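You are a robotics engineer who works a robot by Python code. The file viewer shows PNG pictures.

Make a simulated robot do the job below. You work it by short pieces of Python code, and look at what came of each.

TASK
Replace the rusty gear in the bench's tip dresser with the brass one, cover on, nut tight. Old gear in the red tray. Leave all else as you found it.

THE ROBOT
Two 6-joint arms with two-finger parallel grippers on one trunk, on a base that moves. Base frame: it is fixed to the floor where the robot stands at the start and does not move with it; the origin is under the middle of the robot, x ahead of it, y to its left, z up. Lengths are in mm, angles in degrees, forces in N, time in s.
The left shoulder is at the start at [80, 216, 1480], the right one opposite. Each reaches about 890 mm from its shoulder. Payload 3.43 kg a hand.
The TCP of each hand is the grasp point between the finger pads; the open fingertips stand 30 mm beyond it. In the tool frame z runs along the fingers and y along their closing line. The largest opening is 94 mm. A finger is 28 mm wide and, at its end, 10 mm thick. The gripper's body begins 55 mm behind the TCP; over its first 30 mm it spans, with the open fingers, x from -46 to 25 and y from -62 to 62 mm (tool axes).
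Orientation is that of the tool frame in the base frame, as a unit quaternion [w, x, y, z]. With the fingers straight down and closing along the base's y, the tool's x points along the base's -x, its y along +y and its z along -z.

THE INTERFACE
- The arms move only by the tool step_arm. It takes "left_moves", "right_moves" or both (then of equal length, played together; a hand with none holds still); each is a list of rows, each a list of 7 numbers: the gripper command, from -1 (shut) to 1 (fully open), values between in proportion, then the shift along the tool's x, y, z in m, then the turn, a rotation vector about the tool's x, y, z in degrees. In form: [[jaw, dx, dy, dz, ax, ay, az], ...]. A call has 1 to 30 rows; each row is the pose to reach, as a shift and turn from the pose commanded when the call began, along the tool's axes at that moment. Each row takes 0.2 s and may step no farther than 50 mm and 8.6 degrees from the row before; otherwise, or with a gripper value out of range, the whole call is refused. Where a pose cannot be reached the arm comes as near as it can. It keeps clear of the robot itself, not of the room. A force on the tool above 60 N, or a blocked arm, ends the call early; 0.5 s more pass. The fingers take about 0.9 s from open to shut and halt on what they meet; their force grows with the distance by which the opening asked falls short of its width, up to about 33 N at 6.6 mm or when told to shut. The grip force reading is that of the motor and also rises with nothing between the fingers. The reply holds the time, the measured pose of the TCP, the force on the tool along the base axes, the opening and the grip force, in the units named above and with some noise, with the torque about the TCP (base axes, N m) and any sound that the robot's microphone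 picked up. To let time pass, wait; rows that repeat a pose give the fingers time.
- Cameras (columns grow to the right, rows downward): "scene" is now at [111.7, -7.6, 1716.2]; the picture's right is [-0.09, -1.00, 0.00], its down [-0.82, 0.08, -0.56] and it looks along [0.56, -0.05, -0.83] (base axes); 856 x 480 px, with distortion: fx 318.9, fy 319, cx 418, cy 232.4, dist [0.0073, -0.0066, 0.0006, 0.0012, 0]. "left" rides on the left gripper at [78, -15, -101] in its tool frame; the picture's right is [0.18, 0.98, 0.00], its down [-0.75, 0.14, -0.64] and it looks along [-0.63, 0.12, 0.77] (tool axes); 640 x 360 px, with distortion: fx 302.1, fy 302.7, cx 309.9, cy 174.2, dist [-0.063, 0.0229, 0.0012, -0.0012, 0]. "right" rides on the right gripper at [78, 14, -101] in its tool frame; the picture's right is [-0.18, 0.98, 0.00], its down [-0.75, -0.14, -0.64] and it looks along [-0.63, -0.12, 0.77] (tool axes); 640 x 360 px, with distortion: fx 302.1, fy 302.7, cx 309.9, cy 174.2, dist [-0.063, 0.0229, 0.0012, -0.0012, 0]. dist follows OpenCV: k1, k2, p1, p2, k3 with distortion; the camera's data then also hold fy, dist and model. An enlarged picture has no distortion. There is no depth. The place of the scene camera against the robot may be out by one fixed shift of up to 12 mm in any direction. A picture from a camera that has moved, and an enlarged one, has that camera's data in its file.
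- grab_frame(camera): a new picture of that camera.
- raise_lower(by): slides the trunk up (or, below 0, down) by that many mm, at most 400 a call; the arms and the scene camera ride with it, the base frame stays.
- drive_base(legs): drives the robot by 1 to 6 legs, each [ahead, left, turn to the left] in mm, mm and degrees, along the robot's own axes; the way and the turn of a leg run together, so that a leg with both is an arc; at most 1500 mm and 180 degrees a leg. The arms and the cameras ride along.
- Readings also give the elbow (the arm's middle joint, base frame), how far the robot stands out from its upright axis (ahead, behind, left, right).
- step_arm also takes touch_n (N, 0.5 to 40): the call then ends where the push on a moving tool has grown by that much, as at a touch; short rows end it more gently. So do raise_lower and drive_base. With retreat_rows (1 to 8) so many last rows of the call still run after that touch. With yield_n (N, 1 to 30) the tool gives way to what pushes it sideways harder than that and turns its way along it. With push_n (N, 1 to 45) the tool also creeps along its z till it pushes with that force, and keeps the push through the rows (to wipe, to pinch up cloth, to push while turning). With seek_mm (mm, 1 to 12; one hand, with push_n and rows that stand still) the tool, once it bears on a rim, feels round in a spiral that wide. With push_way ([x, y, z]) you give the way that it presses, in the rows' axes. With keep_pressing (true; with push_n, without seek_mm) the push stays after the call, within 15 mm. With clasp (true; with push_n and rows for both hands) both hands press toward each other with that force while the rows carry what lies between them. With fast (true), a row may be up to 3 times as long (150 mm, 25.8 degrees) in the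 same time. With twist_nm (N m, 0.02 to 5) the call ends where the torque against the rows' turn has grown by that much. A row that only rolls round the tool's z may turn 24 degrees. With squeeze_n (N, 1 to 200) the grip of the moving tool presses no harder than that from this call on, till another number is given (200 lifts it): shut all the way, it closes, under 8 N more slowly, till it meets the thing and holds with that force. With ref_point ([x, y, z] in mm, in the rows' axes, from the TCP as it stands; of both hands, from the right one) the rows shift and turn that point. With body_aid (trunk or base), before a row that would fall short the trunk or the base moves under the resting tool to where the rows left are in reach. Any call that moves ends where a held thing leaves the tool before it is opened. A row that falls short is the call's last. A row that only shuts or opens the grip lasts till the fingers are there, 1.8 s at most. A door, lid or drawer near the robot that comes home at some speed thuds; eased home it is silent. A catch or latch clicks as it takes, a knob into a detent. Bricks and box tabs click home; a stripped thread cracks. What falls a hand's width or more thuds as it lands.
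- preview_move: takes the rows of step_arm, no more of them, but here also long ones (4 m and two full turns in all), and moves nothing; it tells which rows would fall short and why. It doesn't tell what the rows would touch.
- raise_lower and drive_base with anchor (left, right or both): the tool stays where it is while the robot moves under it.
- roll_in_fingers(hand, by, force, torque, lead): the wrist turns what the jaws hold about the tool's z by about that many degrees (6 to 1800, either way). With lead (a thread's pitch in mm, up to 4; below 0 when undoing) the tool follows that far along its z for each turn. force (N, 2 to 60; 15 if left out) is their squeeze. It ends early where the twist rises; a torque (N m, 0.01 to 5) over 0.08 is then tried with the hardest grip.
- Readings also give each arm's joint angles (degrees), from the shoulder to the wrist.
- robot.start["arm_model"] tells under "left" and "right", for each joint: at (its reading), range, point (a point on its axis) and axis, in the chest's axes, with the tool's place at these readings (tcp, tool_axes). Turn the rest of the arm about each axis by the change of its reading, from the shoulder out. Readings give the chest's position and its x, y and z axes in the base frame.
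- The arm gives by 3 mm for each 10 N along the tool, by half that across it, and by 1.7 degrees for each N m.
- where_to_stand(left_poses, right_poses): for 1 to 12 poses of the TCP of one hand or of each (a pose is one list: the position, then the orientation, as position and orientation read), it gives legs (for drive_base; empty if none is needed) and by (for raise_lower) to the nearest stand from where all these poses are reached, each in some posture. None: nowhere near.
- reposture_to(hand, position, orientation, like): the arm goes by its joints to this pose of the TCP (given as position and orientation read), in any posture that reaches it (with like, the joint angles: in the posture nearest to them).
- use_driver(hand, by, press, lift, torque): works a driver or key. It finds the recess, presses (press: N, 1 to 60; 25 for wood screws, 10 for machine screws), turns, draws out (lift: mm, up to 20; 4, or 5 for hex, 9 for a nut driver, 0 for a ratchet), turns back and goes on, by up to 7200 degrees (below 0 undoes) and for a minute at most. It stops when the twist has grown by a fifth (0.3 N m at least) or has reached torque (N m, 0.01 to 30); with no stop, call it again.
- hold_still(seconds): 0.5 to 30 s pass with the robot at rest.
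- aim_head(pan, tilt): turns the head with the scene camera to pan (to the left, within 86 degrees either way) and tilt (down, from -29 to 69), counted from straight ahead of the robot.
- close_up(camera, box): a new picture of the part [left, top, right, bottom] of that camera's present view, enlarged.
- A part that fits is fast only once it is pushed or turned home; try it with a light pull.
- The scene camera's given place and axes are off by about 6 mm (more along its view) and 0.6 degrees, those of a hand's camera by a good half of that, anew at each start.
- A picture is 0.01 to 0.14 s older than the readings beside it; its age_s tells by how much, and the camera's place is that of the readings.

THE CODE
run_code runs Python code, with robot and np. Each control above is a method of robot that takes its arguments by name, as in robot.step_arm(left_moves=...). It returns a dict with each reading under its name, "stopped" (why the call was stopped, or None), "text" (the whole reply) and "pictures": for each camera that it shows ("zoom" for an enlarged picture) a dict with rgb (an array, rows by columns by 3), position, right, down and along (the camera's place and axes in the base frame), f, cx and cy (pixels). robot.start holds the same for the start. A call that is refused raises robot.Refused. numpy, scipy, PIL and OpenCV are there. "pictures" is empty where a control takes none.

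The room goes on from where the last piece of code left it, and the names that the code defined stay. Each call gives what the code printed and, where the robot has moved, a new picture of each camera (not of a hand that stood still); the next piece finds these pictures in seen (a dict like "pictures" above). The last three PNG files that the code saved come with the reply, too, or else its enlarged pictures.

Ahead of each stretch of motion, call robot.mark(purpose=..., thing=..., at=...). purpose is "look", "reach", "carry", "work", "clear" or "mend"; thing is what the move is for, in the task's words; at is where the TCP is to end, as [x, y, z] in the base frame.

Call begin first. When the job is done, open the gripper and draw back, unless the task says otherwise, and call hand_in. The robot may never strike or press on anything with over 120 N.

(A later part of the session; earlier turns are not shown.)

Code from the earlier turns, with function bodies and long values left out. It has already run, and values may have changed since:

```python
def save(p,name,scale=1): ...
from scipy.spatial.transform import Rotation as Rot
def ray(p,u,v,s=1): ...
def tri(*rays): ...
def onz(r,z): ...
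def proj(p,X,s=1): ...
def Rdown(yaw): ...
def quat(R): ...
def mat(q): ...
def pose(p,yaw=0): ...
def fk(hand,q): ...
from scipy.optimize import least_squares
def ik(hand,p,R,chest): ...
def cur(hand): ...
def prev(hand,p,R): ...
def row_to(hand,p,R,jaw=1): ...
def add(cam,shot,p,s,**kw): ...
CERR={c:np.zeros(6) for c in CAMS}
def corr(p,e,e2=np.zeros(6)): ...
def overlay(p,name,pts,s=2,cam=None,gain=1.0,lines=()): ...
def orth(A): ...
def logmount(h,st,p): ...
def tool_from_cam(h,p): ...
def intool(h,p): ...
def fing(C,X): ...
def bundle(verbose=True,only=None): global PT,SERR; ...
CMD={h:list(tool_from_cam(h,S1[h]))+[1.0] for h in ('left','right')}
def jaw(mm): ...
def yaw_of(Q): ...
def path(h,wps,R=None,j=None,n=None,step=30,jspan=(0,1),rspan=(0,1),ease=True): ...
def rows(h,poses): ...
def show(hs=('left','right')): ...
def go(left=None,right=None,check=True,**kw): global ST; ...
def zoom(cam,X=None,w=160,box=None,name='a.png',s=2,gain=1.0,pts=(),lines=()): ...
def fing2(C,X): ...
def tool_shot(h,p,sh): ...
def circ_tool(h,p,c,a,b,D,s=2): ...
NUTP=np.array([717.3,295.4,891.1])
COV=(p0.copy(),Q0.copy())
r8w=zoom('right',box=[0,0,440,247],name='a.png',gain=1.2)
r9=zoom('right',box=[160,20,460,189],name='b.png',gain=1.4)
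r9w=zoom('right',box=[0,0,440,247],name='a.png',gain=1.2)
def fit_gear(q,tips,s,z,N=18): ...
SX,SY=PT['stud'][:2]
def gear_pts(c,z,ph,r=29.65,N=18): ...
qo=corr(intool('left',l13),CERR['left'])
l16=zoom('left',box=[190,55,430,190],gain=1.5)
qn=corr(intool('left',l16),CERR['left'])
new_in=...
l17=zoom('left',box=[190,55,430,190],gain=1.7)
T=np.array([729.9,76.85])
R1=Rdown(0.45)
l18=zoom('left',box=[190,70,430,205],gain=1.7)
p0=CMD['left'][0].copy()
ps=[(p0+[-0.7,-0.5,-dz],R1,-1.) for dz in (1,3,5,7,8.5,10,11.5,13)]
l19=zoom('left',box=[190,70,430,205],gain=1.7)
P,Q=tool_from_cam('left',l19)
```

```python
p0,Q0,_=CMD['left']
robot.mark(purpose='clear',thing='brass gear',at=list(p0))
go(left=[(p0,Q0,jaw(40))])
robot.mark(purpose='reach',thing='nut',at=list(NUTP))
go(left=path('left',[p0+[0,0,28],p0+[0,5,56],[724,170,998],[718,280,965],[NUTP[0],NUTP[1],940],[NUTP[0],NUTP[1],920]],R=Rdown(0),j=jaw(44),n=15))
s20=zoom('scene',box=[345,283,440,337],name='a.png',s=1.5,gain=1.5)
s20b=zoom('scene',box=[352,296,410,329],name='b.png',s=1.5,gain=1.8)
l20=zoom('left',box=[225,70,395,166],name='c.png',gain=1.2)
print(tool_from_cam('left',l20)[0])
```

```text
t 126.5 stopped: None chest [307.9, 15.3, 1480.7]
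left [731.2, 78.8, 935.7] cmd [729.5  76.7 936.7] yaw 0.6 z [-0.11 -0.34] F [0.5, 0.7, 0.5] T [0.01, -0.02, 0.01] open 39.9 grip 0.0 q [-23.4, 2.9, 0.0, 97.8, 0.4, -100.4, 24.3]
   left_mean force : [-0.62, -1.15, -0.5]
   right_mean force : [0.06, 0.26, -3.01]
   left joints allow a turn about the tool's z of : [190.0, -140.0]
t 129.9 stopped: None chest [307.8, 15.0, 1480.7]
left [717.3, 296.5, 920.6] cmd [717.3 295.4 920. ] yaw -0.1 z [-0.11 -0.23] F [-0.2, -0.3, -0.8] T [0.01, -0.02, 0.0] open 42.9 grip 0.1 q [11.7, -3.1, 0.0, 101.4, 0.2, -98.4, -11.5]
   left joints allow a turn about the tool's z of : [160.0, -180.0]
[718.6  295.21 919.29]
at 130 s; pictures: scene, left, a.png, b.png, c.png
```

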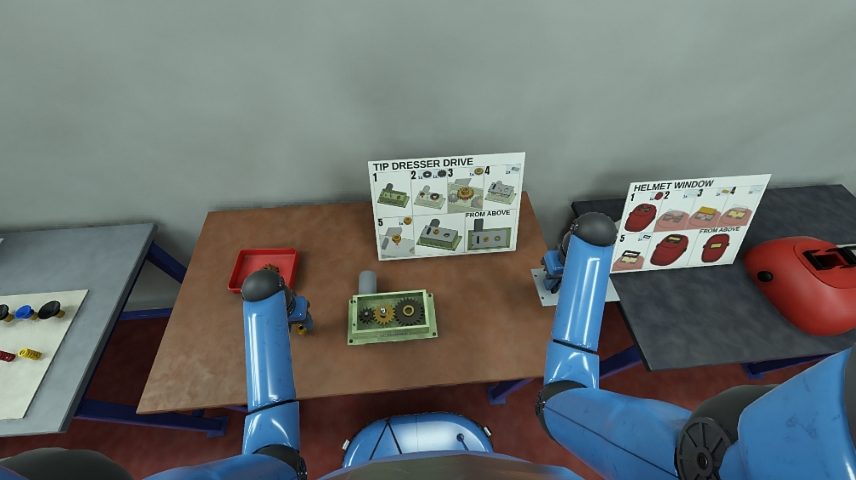

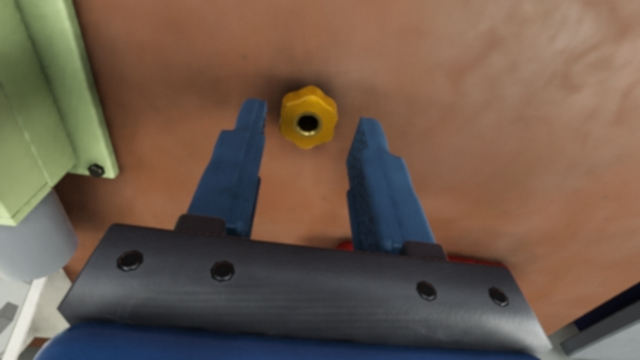

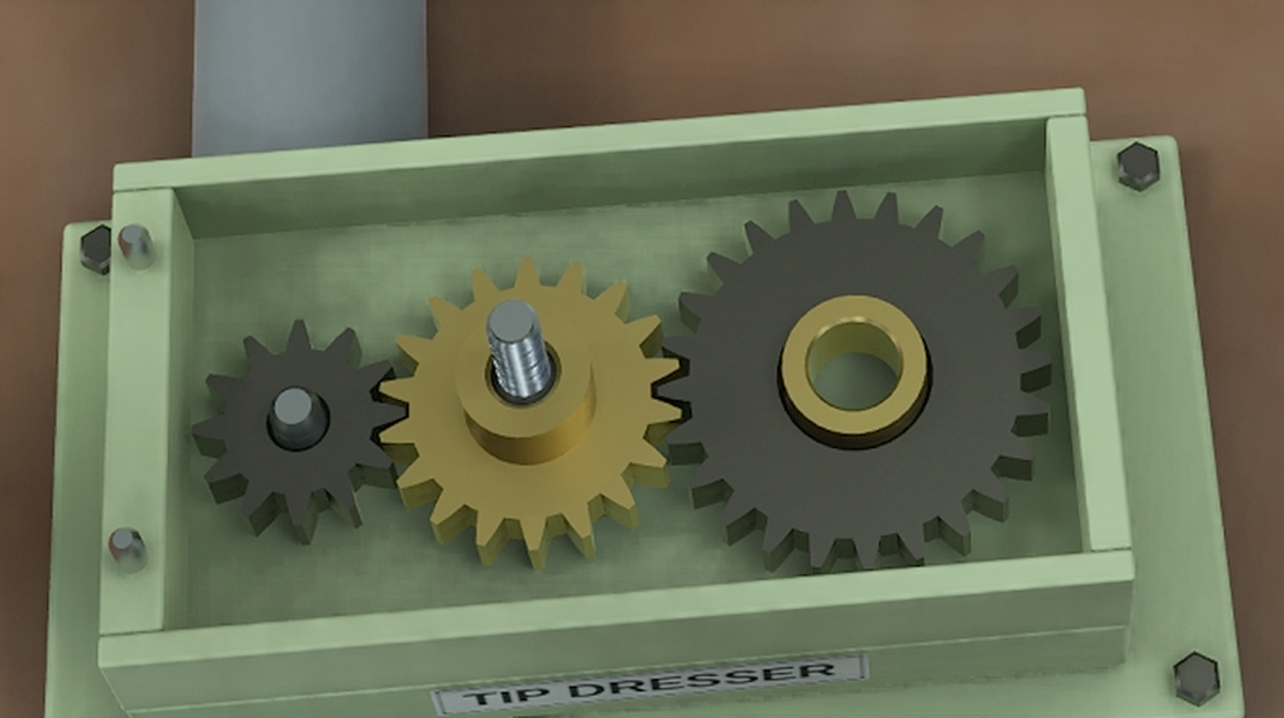

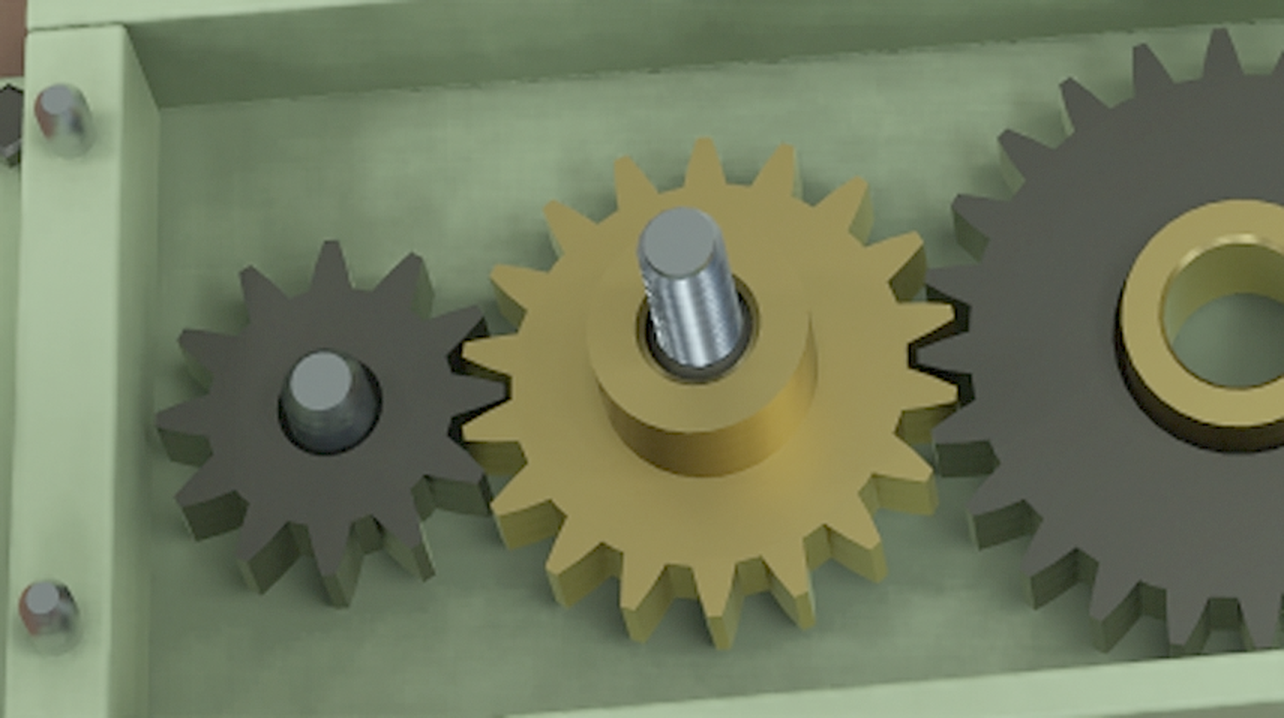

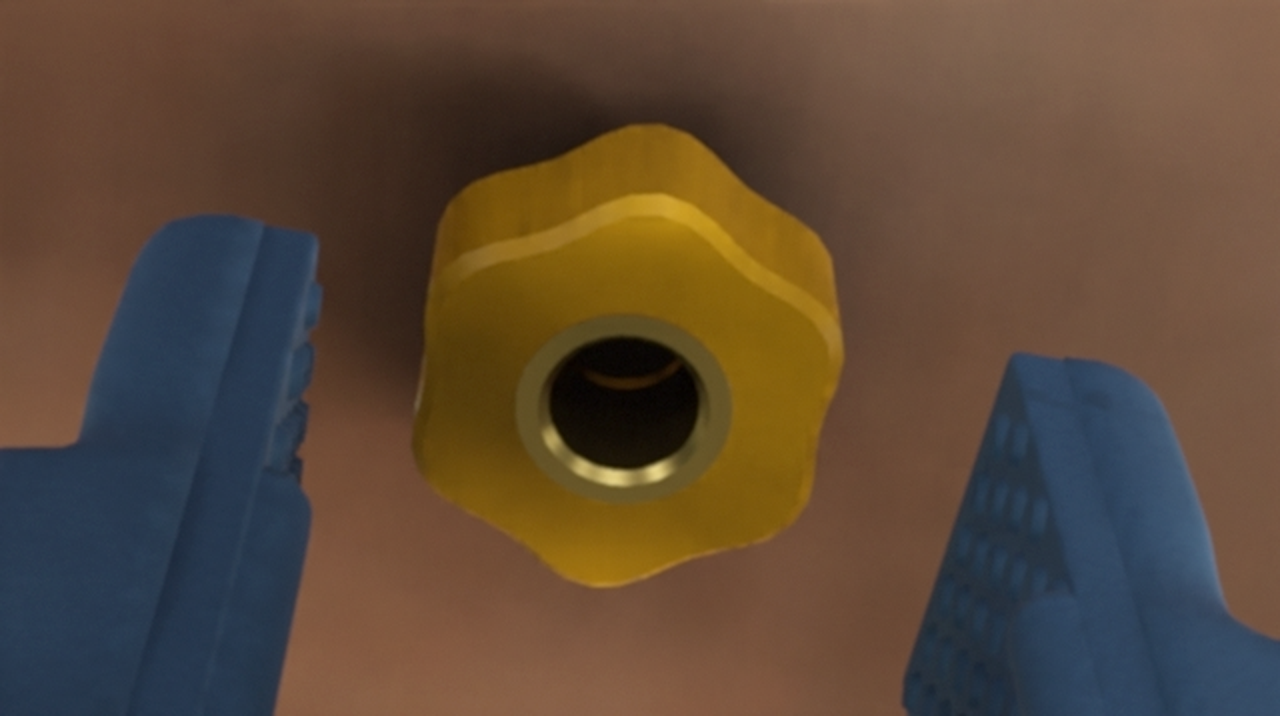

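```python
n_t=circ_tool('left',l20,(624,408),(516,404),(732,412),15.29); print('nut in tool',n_t)
n_t=onz(ray(corr(intool('left',l20),CERR['left']),624,408,2),14.0+29); print(n_t)
p0,Q0,_=CMD['left']; tgt=p0+Q0@[n_t[0],n_t[1]-0.2,29]
Rpath=path('right',[[738,-150,1004],[732,40,1004],COV[0]+[0,-6,41],COV[0]+[0,0,32]],n=18)
Lp_=path('left',[p0+Q0@[n_t[0],n_t[1]-0.2,12],tgt],j=jaw(40),n=6)
Lpath=[tuple(CMD['left'])]*12+Lp_
robot.mark(purpose='carry',thing='cover',at=list(COV[0]))
go(left=Lpath,right=Rpath)
r21=zoom('right',box=[160,20,460,189],name='b.png',gain=1.4)
r21w=zoom('right',box=[0,0,440,247],name='a.png',gain=1.2)
r21f=robot.grab_frame(camera='right')['pictures']['right']
l21=zoom('left',box=[220,95,390,191],name='c.png')
for p in (r9,r21):
    P,Q=tool_from_cam('right',p); print(P,Q[:,2]*57.3,yaw_of(Q))
```

```text
nut in tool [-1.94 -0.22 42.58]
[-2.18 -0.17 43.  ]
t 134.1 stopped: None chest [307.6, 15.5, 1480.7]
left [720.4, 295.9, 891.5] cmd [719.48 295.03 891.  ] yaw -0.1 z [-0.23 -0.23] F [0.1, 0.4, -0.1] T [0.01, 0.04, 0.0] open 39.9 grip 0.0 q [11.5, -2.7, 0.0, 95.7, 0.1, -93.2, -11.2]
right [728.2, 122.3, 990.2] cmd [729.75 121.15 988.3 ] yaw -0.2 z [-0.23  0.12] F [-0.8, 0.9, -2.1] T [0.14, 0.01, 0.04] open 11.8 grip 32.8 q [-43.4, 19.2, 0.0, 85.6, 0.3, -104.7, 43.7]
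   left joints allow a turn about the tool's z of : [160.0, -180.0]
   right joints allow a turn about the tool's z of : [120.0, -210.0]
[731.07 121.1  988.66] [ -0.15   0.16 -57.3 ] -0.27985046248981815
[729.09 122.63 989.2 ] [ -0.03   0.23 -57.3 ] -0.20637275656611204
at 134 s; pictures: scene, right, left, b.png, a.png, c.png
```

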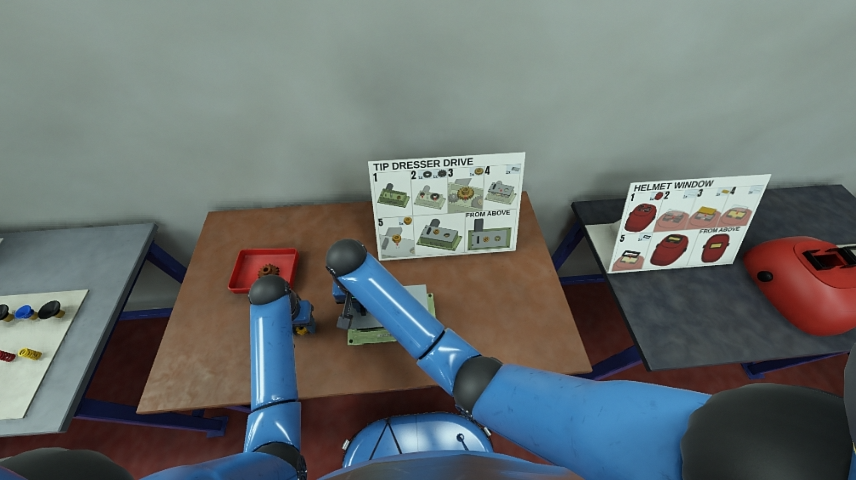

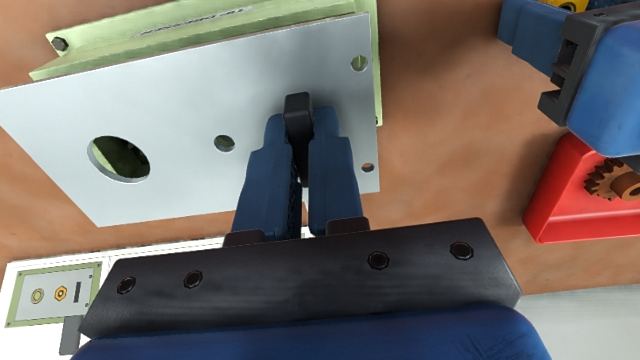

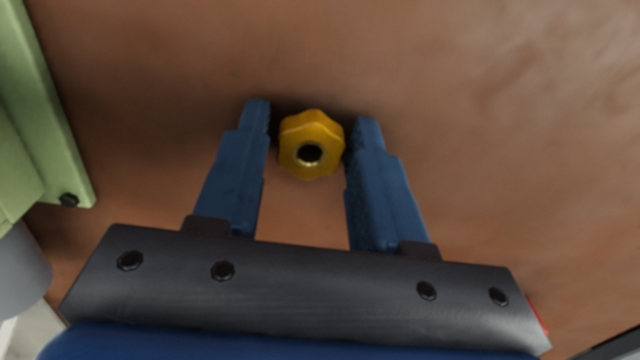

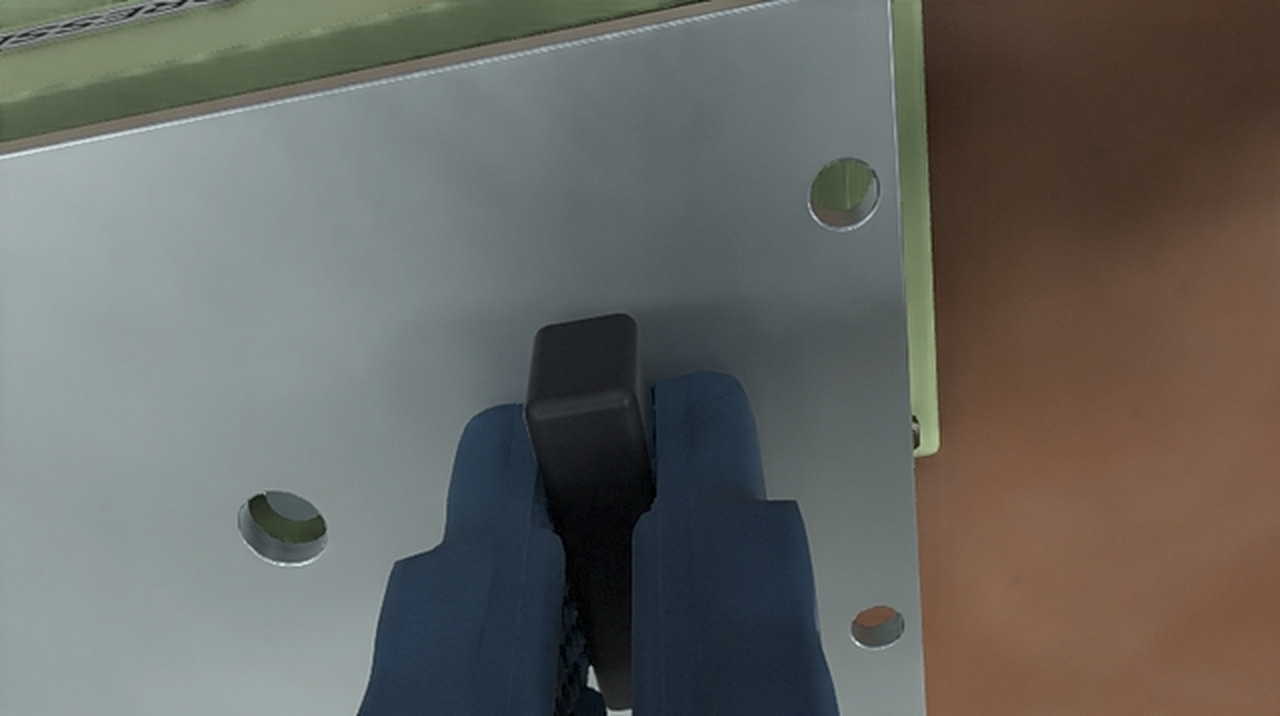

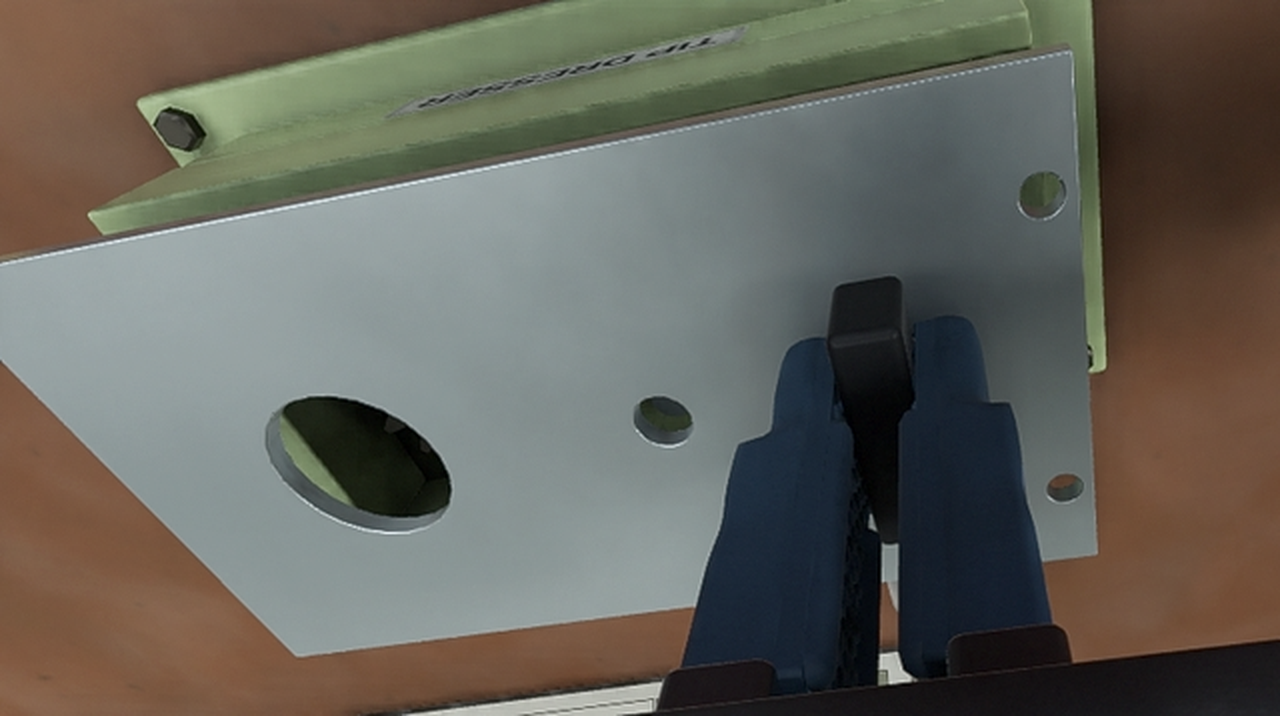

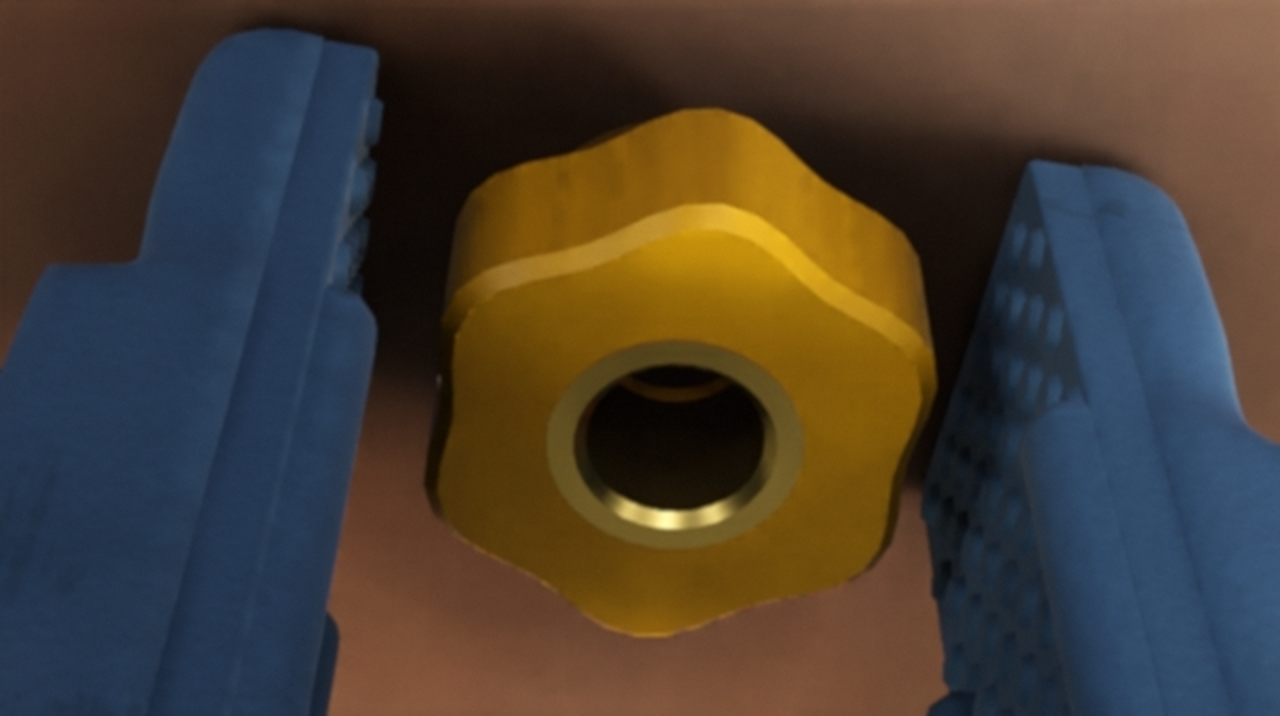

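```python
def locate(cam,p,obs,s=2,freeyaw=False):
    def f(x):
        q=corr(p,CERR[cam],np.r_[x[:3],x[3:]])
        return np.r_[np.concatenate([proj(q,X,s)-uv for X,uv in obs]),x[3:]/0.07,x[:3]/1.0]
    r=least_squares(f,np.zeros(6),diff_step=None); P,Q=tool_from_cam(cam,corr(p,np.zeros(6),r.x))
    return P,Q,corr(p,CERR[cam],r.x),np.abs(r.fun).max()
P8,Q8,q8,e=locate('right',r8w,[(PT['pFR'],(34,130)),(PT['bFR'],(78,161)),(PT['bBL'],(1107,414)),(PT['stud'],(637,493)),(PT['pinF'],(1047,208)),(PT['pinB'],(1069,503))]); print(P8,e,Q8.T@(PT['stud']-P8))
pBL=onz(ray(q8,1137,427,2),PT['pFR'][2]); pFR=onz(ray(q8,34,130,2),PT['pFR'][2]); bFR=onz(ray(q8,78,161,2),PT['bFR'][2])
P9,Q9,q9,e=locate('right',r9w,[(pFR,(131,91)),(bFR,(171,119)),(pBL,(1112,365))]); print(P9,e)
tFR=onz(ray(q9,80,202,2),919); tFL=onz(ray(q9,1041,34,2),919)
P21,Q21,q21,e=locate('right',r21w,[(pFR,(136,102)),(bFR,(176,130)),(pBL,(1106,371)),(tFR,(88,214)),(tFL,(1031,45))]); print(P21,e,yaw_of(Q8),yaw_of(Q9),yaw_of(Q21))
hole_t=onz(ray(corr(intool('right',r21),CERR['right']),282.5,528.5,2),P8[2]-923.05)
for P,Q in ((P8,Q8),(P9,Q9),(P21,Q21)): print('hole',P+Q@hole_t)
print(PT['stud'])
```

```text
[730.   121.19 955.81] 2.5177280859526263 [  0.3  -44.06  10.98]
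[731.16 121.94 987.98] 0.8267935052620032
[728.87 123.45 989.5 ] 2.7853788780026316 -0.1571783353789386 -0.3133330128880109 -0.4013049281462228
hole [729.46  77.01 922.97]
hole [730.41  77.81 955.07]
hole [728.07  79.36 956.54]
[729.59  77.16 944.74]
at 134 s; pictures: none, as the robot has not moved
```

```python
def circle(c,r,n=40): return [np.array(c)+[r*np.cos(a),r*np.sin(a),0] for a in np.linspace(0,2*np.pi,n)]
p=robot.close_up(camera='right',box=[185,120,265,165])['pictures']['zoom']
q=dict(p); q.update({k:q21[k] for k in ('position','right','down','along')})
overlay(q,'a.png',[PT['stud']],gain=1.5,lines=[circle(PT['stud'],4.1),circle(P21+Q21@hole_t,5.5)])
```

```text
at 134 s; pictures: a.png
```

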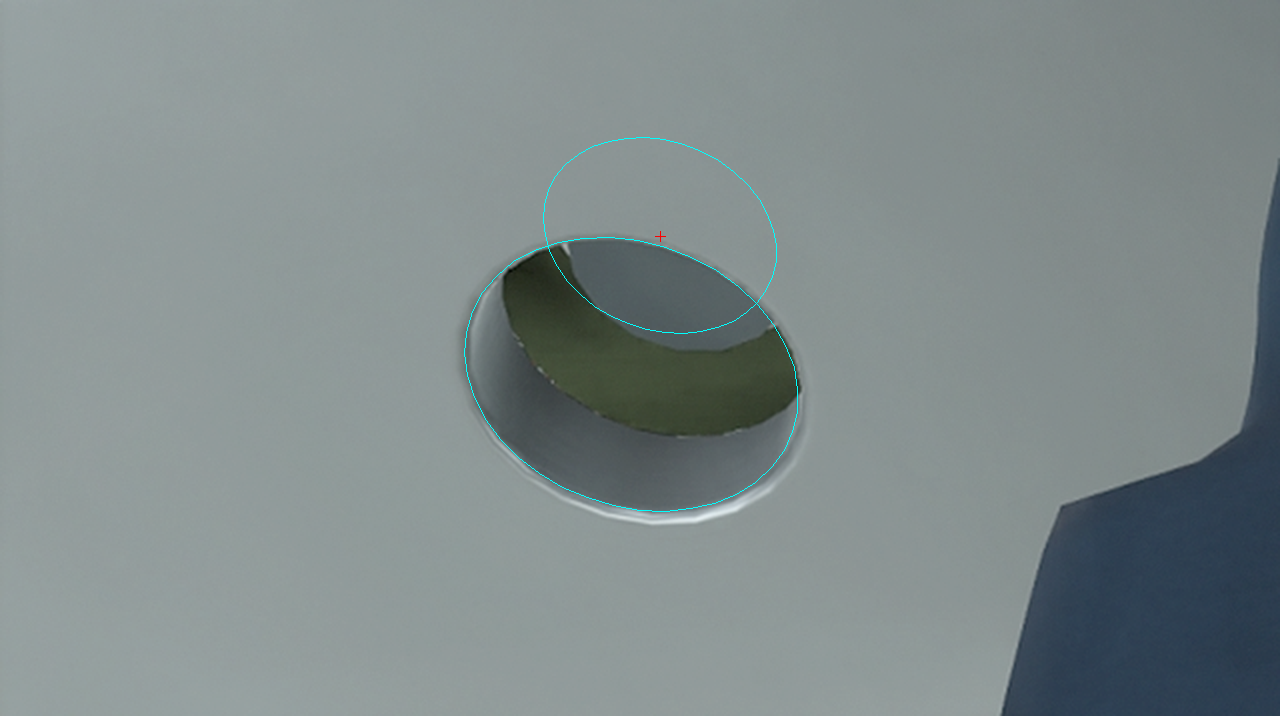

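```python
p0,Q0,_=CMD['right']
Rc=Rot.from_euler('z',0.1,degrees=True).as_matrix()@Q0
ps=[(p0+[1.7,-1.8,-dz],Rc,-1.) for dz in (1.5,3.5,6,8.5,11.5,15,18.5,22,25,28,30.5,33,35,37)]
robot.mark(purpose='carry',thing='cover',at=list(COV[0]))
go(right=ps,touch_n=8)
r22=zoom('right',box=[160,20,460,189],name='b.png',gain=1.4)
r22w=zoom('right',box=[0,0,440,247],name='a.png',gain=1.2)
print(tool_from_cam('right',r22)[0])
```

```text
t 135.9 stopped: stopped in row 6 (right hand): the force on the tool changed by as much as was asked; the commanded pose now lies on the row's line, as far along as the tool got chest [307.8, 15.8, 1480.6]
right [730.9, 120.1, 983.1] cmd [730.9 120.1 983.1] yaw -0.3 z [0.   0.11] F [0.8, 1.1, -2.6] T [0.18, -0.05, -0.03] open 11.8 grip 32.9 q [-43.2, 18.9, 0.0, 84.8, 0.1, -103.6, 43.3]
   right joints allow a turn about the tool's z of : [120.0, -210.0]
   stopped in row 6 (right hand) : the force on the tool changed by as much as was asked; the commanded pose now lies on the row's line, as far along as the tool got
[731.03 120.33 982.84]
at 136 s; pictures: scene, right, b.png, a.png
```

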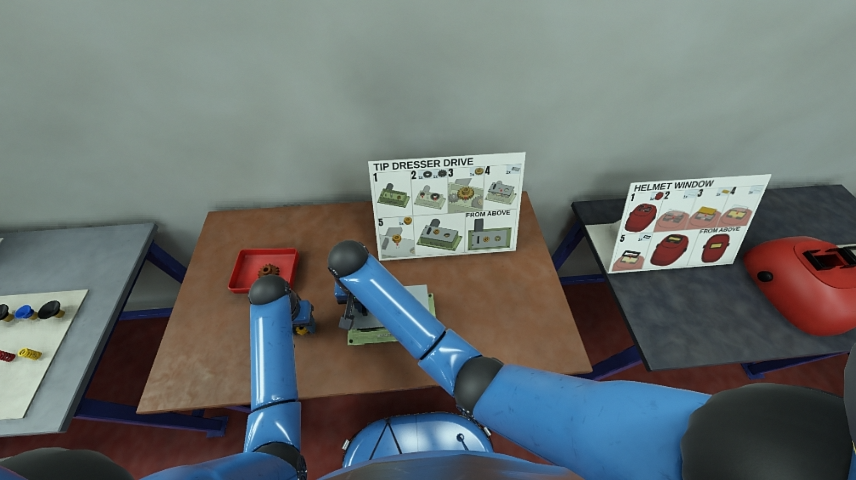

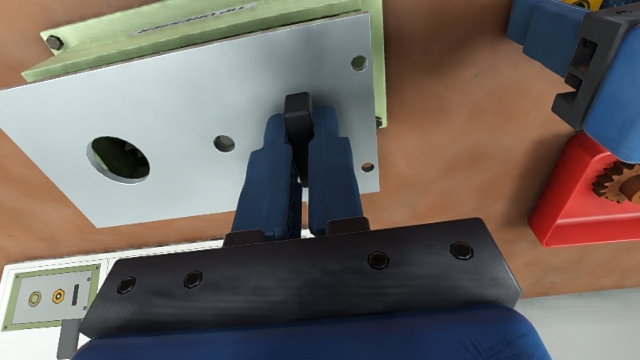

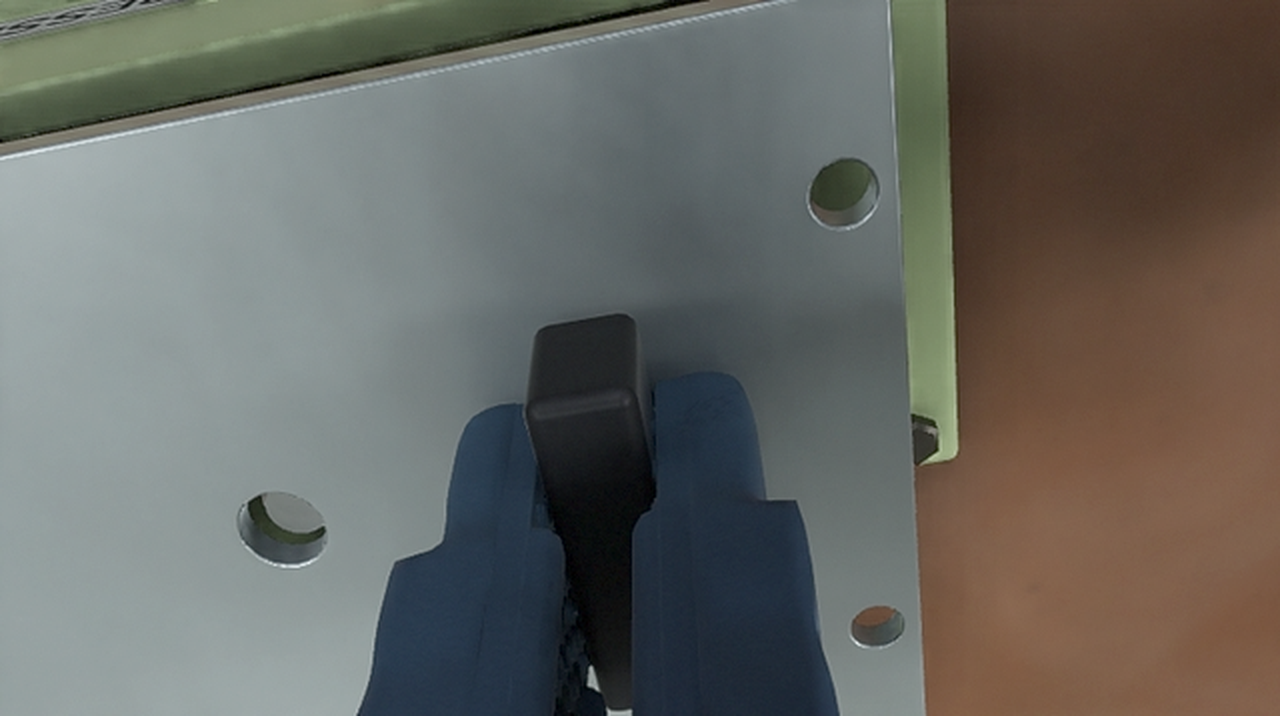

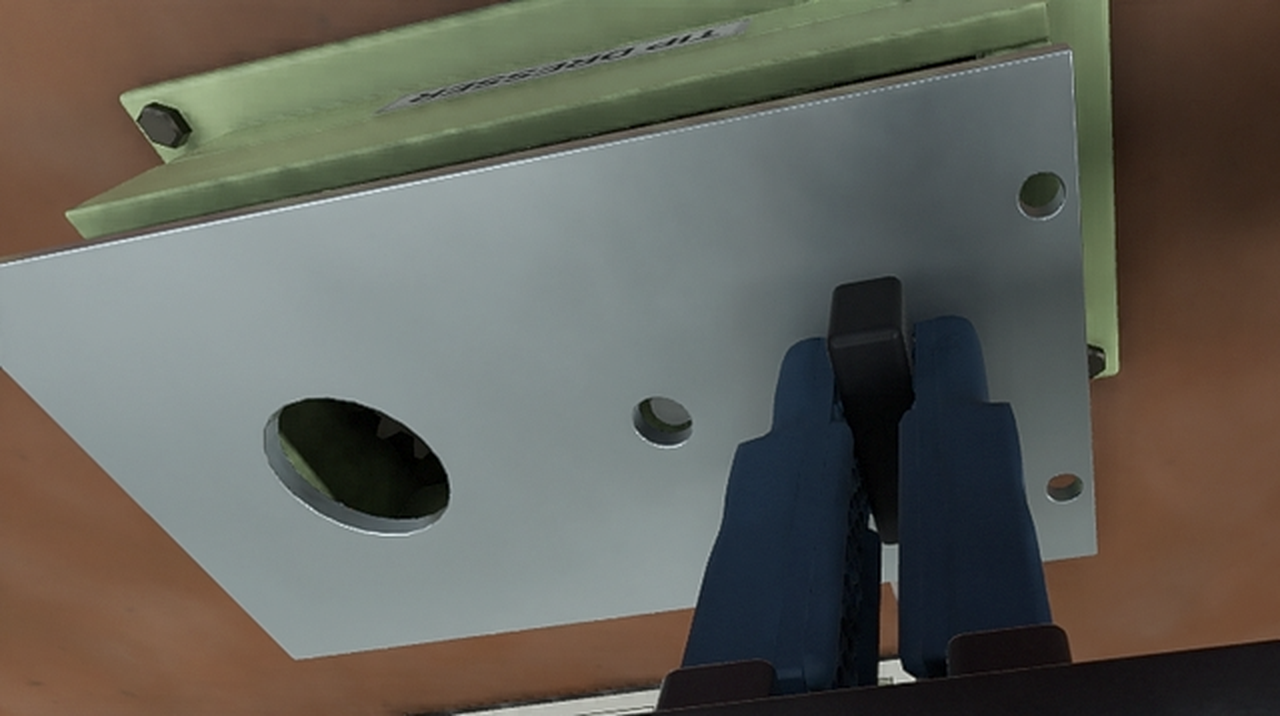

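```python
P22,Q22,q22,e=locate('right',r22w,[(pFR,(119,96)),(bFR,(160,125)),(pBL,(1120,375)),(tFR,(64,214)),(tFL,(1047,38))]); print(P22,e,yaw_of(Q22),'hole',P22+Q22@hole_t)
p=robot.close_up(camera='right',box=[185,120,265,165])['pictures']['zoom']
q=dict(p); q.update({k:q22[k] for k in ('position','right','down','along')})
H=P22+Q22@hole_t+[0.17,0.08,0]
overlay(q,'a.png',[PT['stud']],gain=1.5,lines=[circle(PT['stud'],4.1),circle(H,5.6),circle(H-[0,0,4],5.6)])
overlay(q,'b.png',[],gain=1.5)
```

```text
[731.01 121.22 982.69] 1.971736255940918 -0.3940138376214139 hole [730.25  77.08 949.8 ]
at 136 s; pictures: a.png, b.png
```

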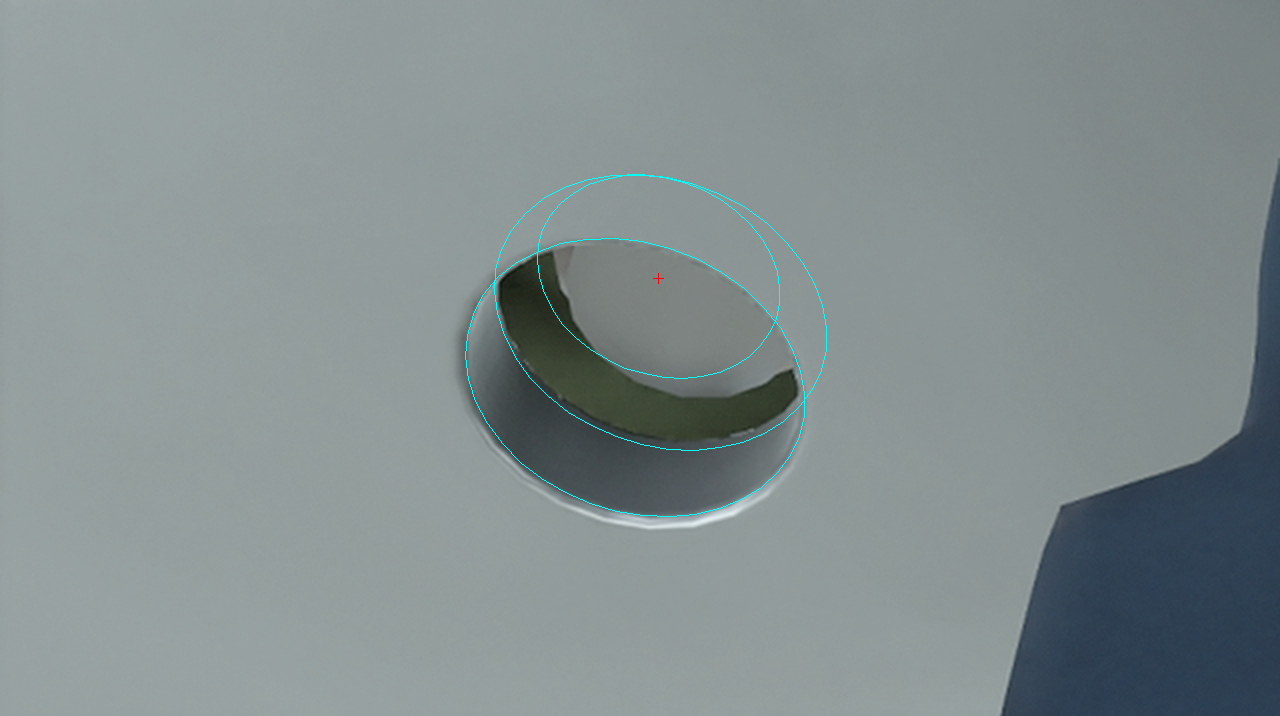

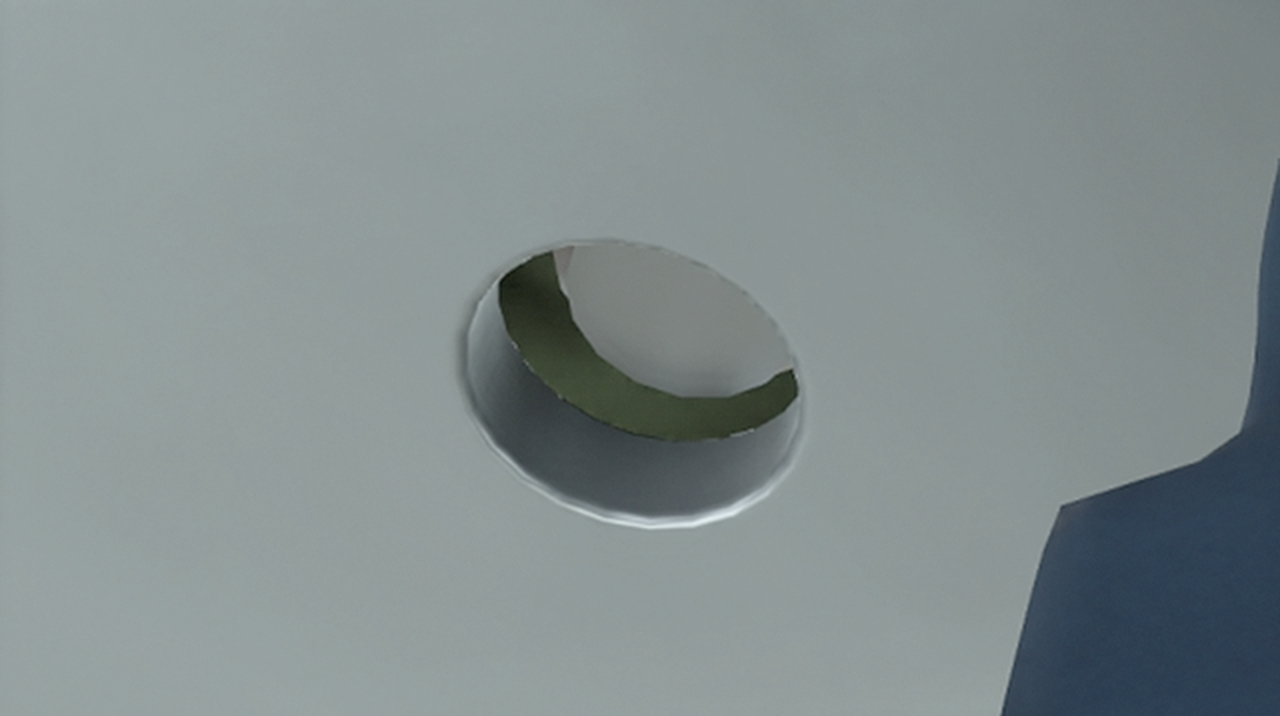

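```python
def fitc(q,pts,z,r=None,s=2):
    X=np.array([onz(ray(q,u,v,s),z)[:2] for u,v in pts])
    f=lambda a: np.linalg.norm(X-a[:2],axis=1)-(a[2] if r is None else r)
    A=np.c_[2*X,np.ones(len(X))]; c=np.linalg.lstsq(A,(X**2).sum(1),rcond=None)[0][:2]
    s_=least_squares(f,np.r_[c,5]); return s_.x,np.abs(s_.fun).max()
top=[(466,360),(475,405),(505,455),(550,497),(600,518),(655,526),(720,515),(770,480),(802,415),(790,350),(750,297),(700,262),(650,245),(600,239),(545,251),(500,281),(475,318)]
bot=[(499,290),(505,322),(530,368),(563,398),(600,420),(650,436),(690,440),(750,432),(790,405)]
stt=[(572,250),(566,285),(572,320),(597,353),(635,381),(680,397),(727,397),(762,385)]
print('top',fitc(q,top,H[2]))
for t in (4,4.5,5): print('bot',t,fitc(q,bot,H[2]-t))
for t in (4.5,5,5.5,6): print('stud',t,fitc(q,stt,H[2]-t),fitc(q,stt,H[2]-t,4.1))
```

```text
top (array([730.61,  77.03,   5.67]), np.float64(0.19520741912299666))
bot 4 (array([730.14,  77.27,   5.49]), np.float64(0.06948637016696413))
bot 4.5 (array([730.43,  77.05,   5.51]), np.float64(0.06973967208594622))
bot 5 (array([730.72,  76.83,   5.53]), np.float64(0.0699929739776799))
stud 4.5 (array([730.3 ,  77.93,   4.03]), np.float64(0.05191352898543755)) (array([730.25,  78.  ,   5.  ]), np.float64(0.05626451045207226))
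stud 5 (array([730.59,  77.72,   4.05]), np.float64(0.05210208445595388)) (array([730.55,  77.77,   5.  ]), np.float64(0.05542044611896735))
stud 5.5 (array([730.88,  77.5 ,   4.06]), np.float64(0.052290639903193714)) (array([730.85,  77.54,   5.  ]), np.float64(0.054613392276435135))
stud 6 (array([731.17,  77.28,   4.08]), np.float64(0.052479195375151555)) (array([731.15,  77.3 ,   5.  ]), np.float64(0.05383967989966987))
at 136 s; pictures: none, as the robot has not moved
```

```python
CMD['right'][1]=Rc
p0=CMD['right'][0].copy()
Rc2=Rot.from_euler('z',0.1,degrees=True).as_matrix()@Rc
ps=[(p0+[-0.15,0.72,-dz],Rc2,-1.) for dz in (0,0.8,2,4,6.5,9.5,13,16,19,22,24.5,26.5,28.5,30.5,32)]
robot.mark(purpose='carry',thing='cover',at=list(COV[0]))
go(right=ps,touch_n=8)
r23=zoom('right',box=[160,20,460,189],name='b.png',gain=1.4)
r23w=zoom('right',box=[0,0,440,247],name='a.png',gain=1.2)
print(tool_from_cam('right',r23)[0])
```

```text
t 139.5 stopped: stopped in row 15 (right hand): the force on the tool changed by as much as was asked; the commanded pose now lies on the row's line, as far along as the tool got chest [307.4, 15.0, 1479.5]
right [729.4, 120.8, 955.7] cmd [729.4 120.8 955.7] yaw -0.1 z [ 0.11 -0.  ] F [1.4, 3.2, -2.5] T [0.19, 0.0, 0.07] open 11.8 grip 32.7 q [-43.3, 18.6, 0.0, 80.6, 0.0, -99.1, 43.2]
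   right joints allow a turn about the tool's z of : [130.0, -210.0]
   stopped in row 15 (right hand) : the force on the tool changed by as much as was asked; the commanded pose now lies on the row's line, as far along as the tool got
[730.23 121.39 957.18]
at 140 s; pictures: scene, right, b.png, a.png
```

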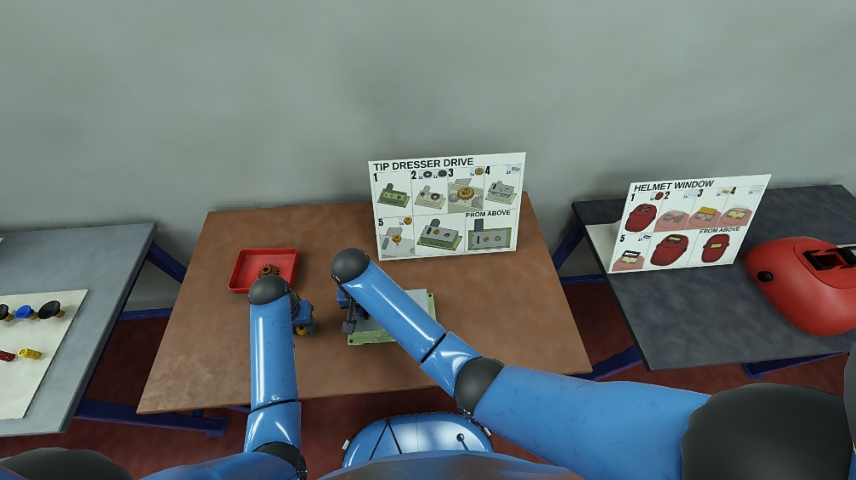

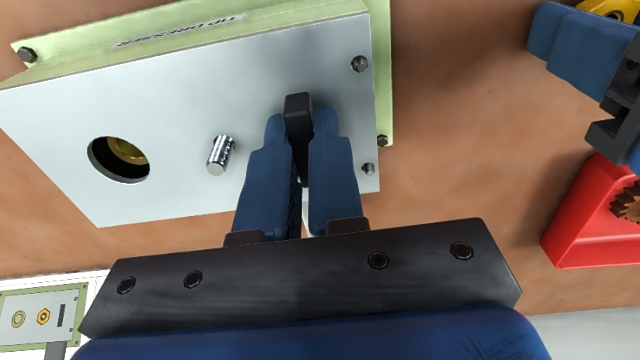

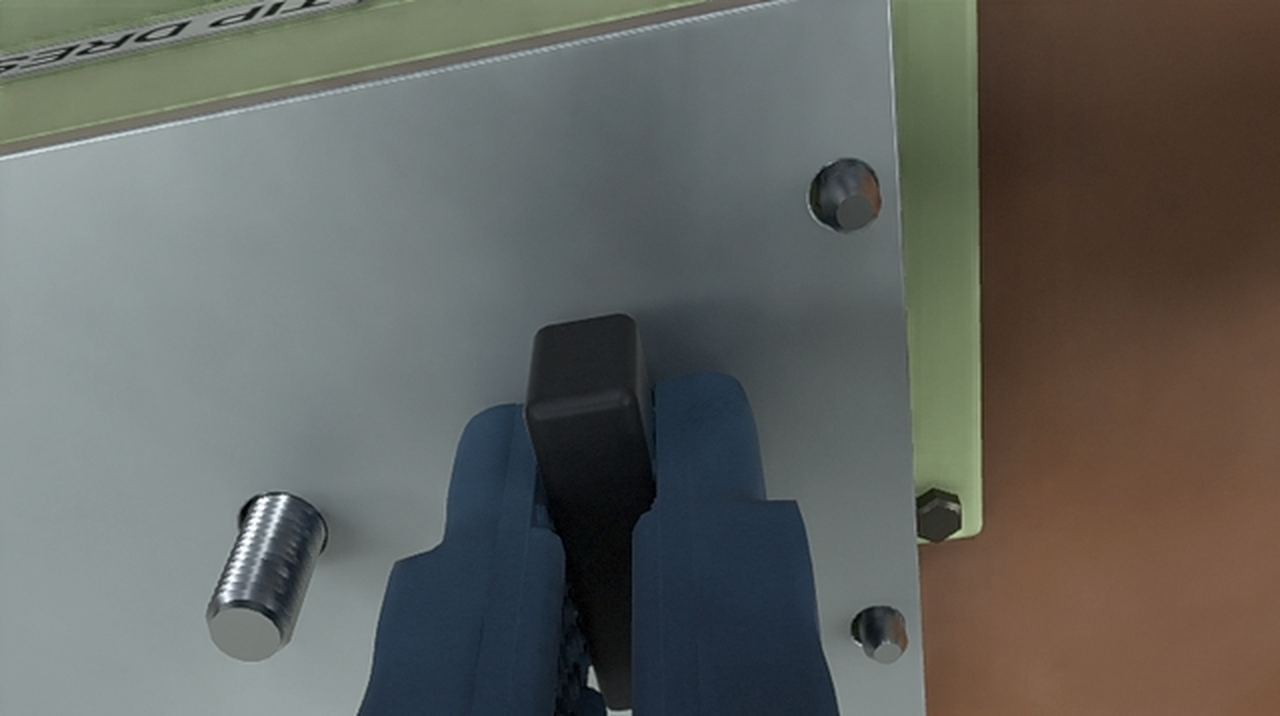

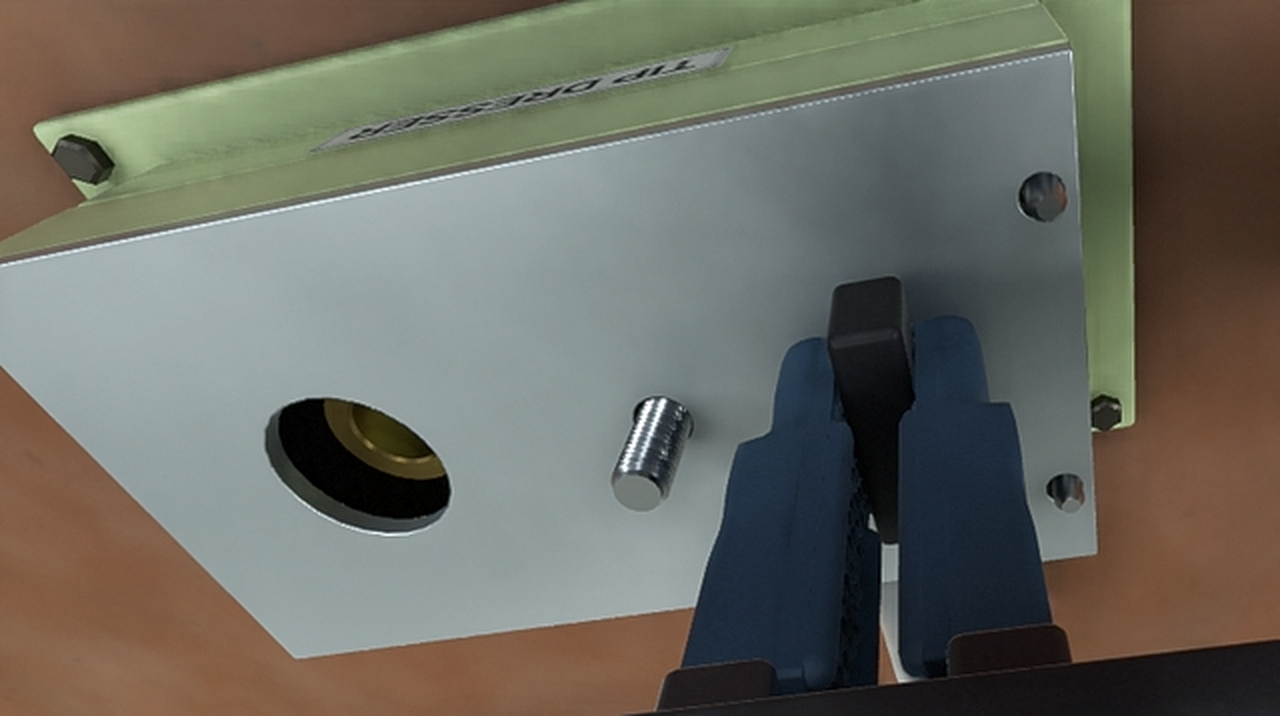

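```python
CMD['right'][1]=Rc2
pr,Qr,_=CMD['right']; CMD['left'][0]=np.array([720.2,295.7,891.3]); CMD['left'][1]=tool_from_cam('left',l21)[1]; pl,Ql,_=CMD['left']
robot.mark(purpose='reach',thing='nut',at=list(pl))
go(left=[(pl,Ql,-1.)],right=[(pr,Qr,jaw(28))])
T=np.array([730.0,77.0,987.])
Rpath=path('right',[pr+[0,0,22],pr+[0,-8,43],[730,30,1005],[720,-240,1005]],n=13)
Lpath=path('left',[pl+[0,0,40],[721,285,975],[724,210,1000],[729,92,997],T],R=Rdown(0),n=17)
robot.mark(purpose='carry',thing='nut',at=[SX,SY,966])
go(left=Lpath,right=Rpath)
l24=zoom('left',box=[220,95,390,191],name='a.png')
names=['cBL','cFL','cBR','hole','pinB','pinF','bFL','hbot']
l24w=zoom('left',box=[80,0,500,236],name='b.png',gain=1.3,pts=[PT[n] for n in names])
P,Q=tool_from_cam('left',l24); print(P,Q[:,2]*57.3,yaw_of(Q))
```

```text
t 140.5 stopped: None chest [306.8, 12.2, 1480.8]
left [720.5, 296.0, 891.2] cmd [720.2 295.7 891.3] yaw -0.1 z [-0.23 -0.23] F [0.3, -0.2, 0.3] T [-0.01, -0.01, -0.02] open 30.7 grip 33.4 q [11.5, -2.6, 0.0, 95.6, 0.2, -93.2, -11.3]
right [728.6, 118.5, 956.7] cmd [729.4 120.8 955.7] yaw -0.1 z [ 0.11 -0.  ] F [0.6, 1.0, 0.8] T [0.01, 0.0, -0.01] open 27.6 grip 0.1 q [-43.2, 18.5, 0.0, 80.7, 0.0, -99.1, 43.2]
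   left_mean force : [-0.01, 0.03, 0.09]
   right_mean force : [0.24, 1.32, -0.18]
   left joints allow a turn about the tool's z of : [160.0, -180.0]
   right joints allow a turn about the tool's z of : [130.0, -210.0]
t 144.4 stopped: None chest [306.9, 12.2, 1480.9]
left [728.9, 76.6, 987.4] cmd [730.  77. 987.] yaw -0.1 z [-0.11 -0.23] F [-0.2, -0.2, -0.2] T [-0.01, 0.01, 0.01] open 30.7 grip 32.5 q [-23.9, 4.1, 0.0, 105.5, 0.2, -109.6, 24.1]
right [719.0, -242.0, 1005.4] cmd [ 720. -240. 1005.] yaw -0.1 z [-0.34  0.34] F [-1.0, 0.5, 0.4] T [-0.02, 0.01, 0.0] open 27.6 grip 0.0 q [6.7, -1.0, 0.0, 114.6, 0.1, -113.9, -6.7]
   left joints allow a turn about the tool's z of : [190.0, -140.0]
   right joints allow a turn about the tool's z of : [170.0, -160.0]
[729.64  76.05 986.28] [ -0.14  -0.13 -57.3 ] 0.05645443280455999
at 144 s; pictures: scene, right, left, a.png, b.png
```

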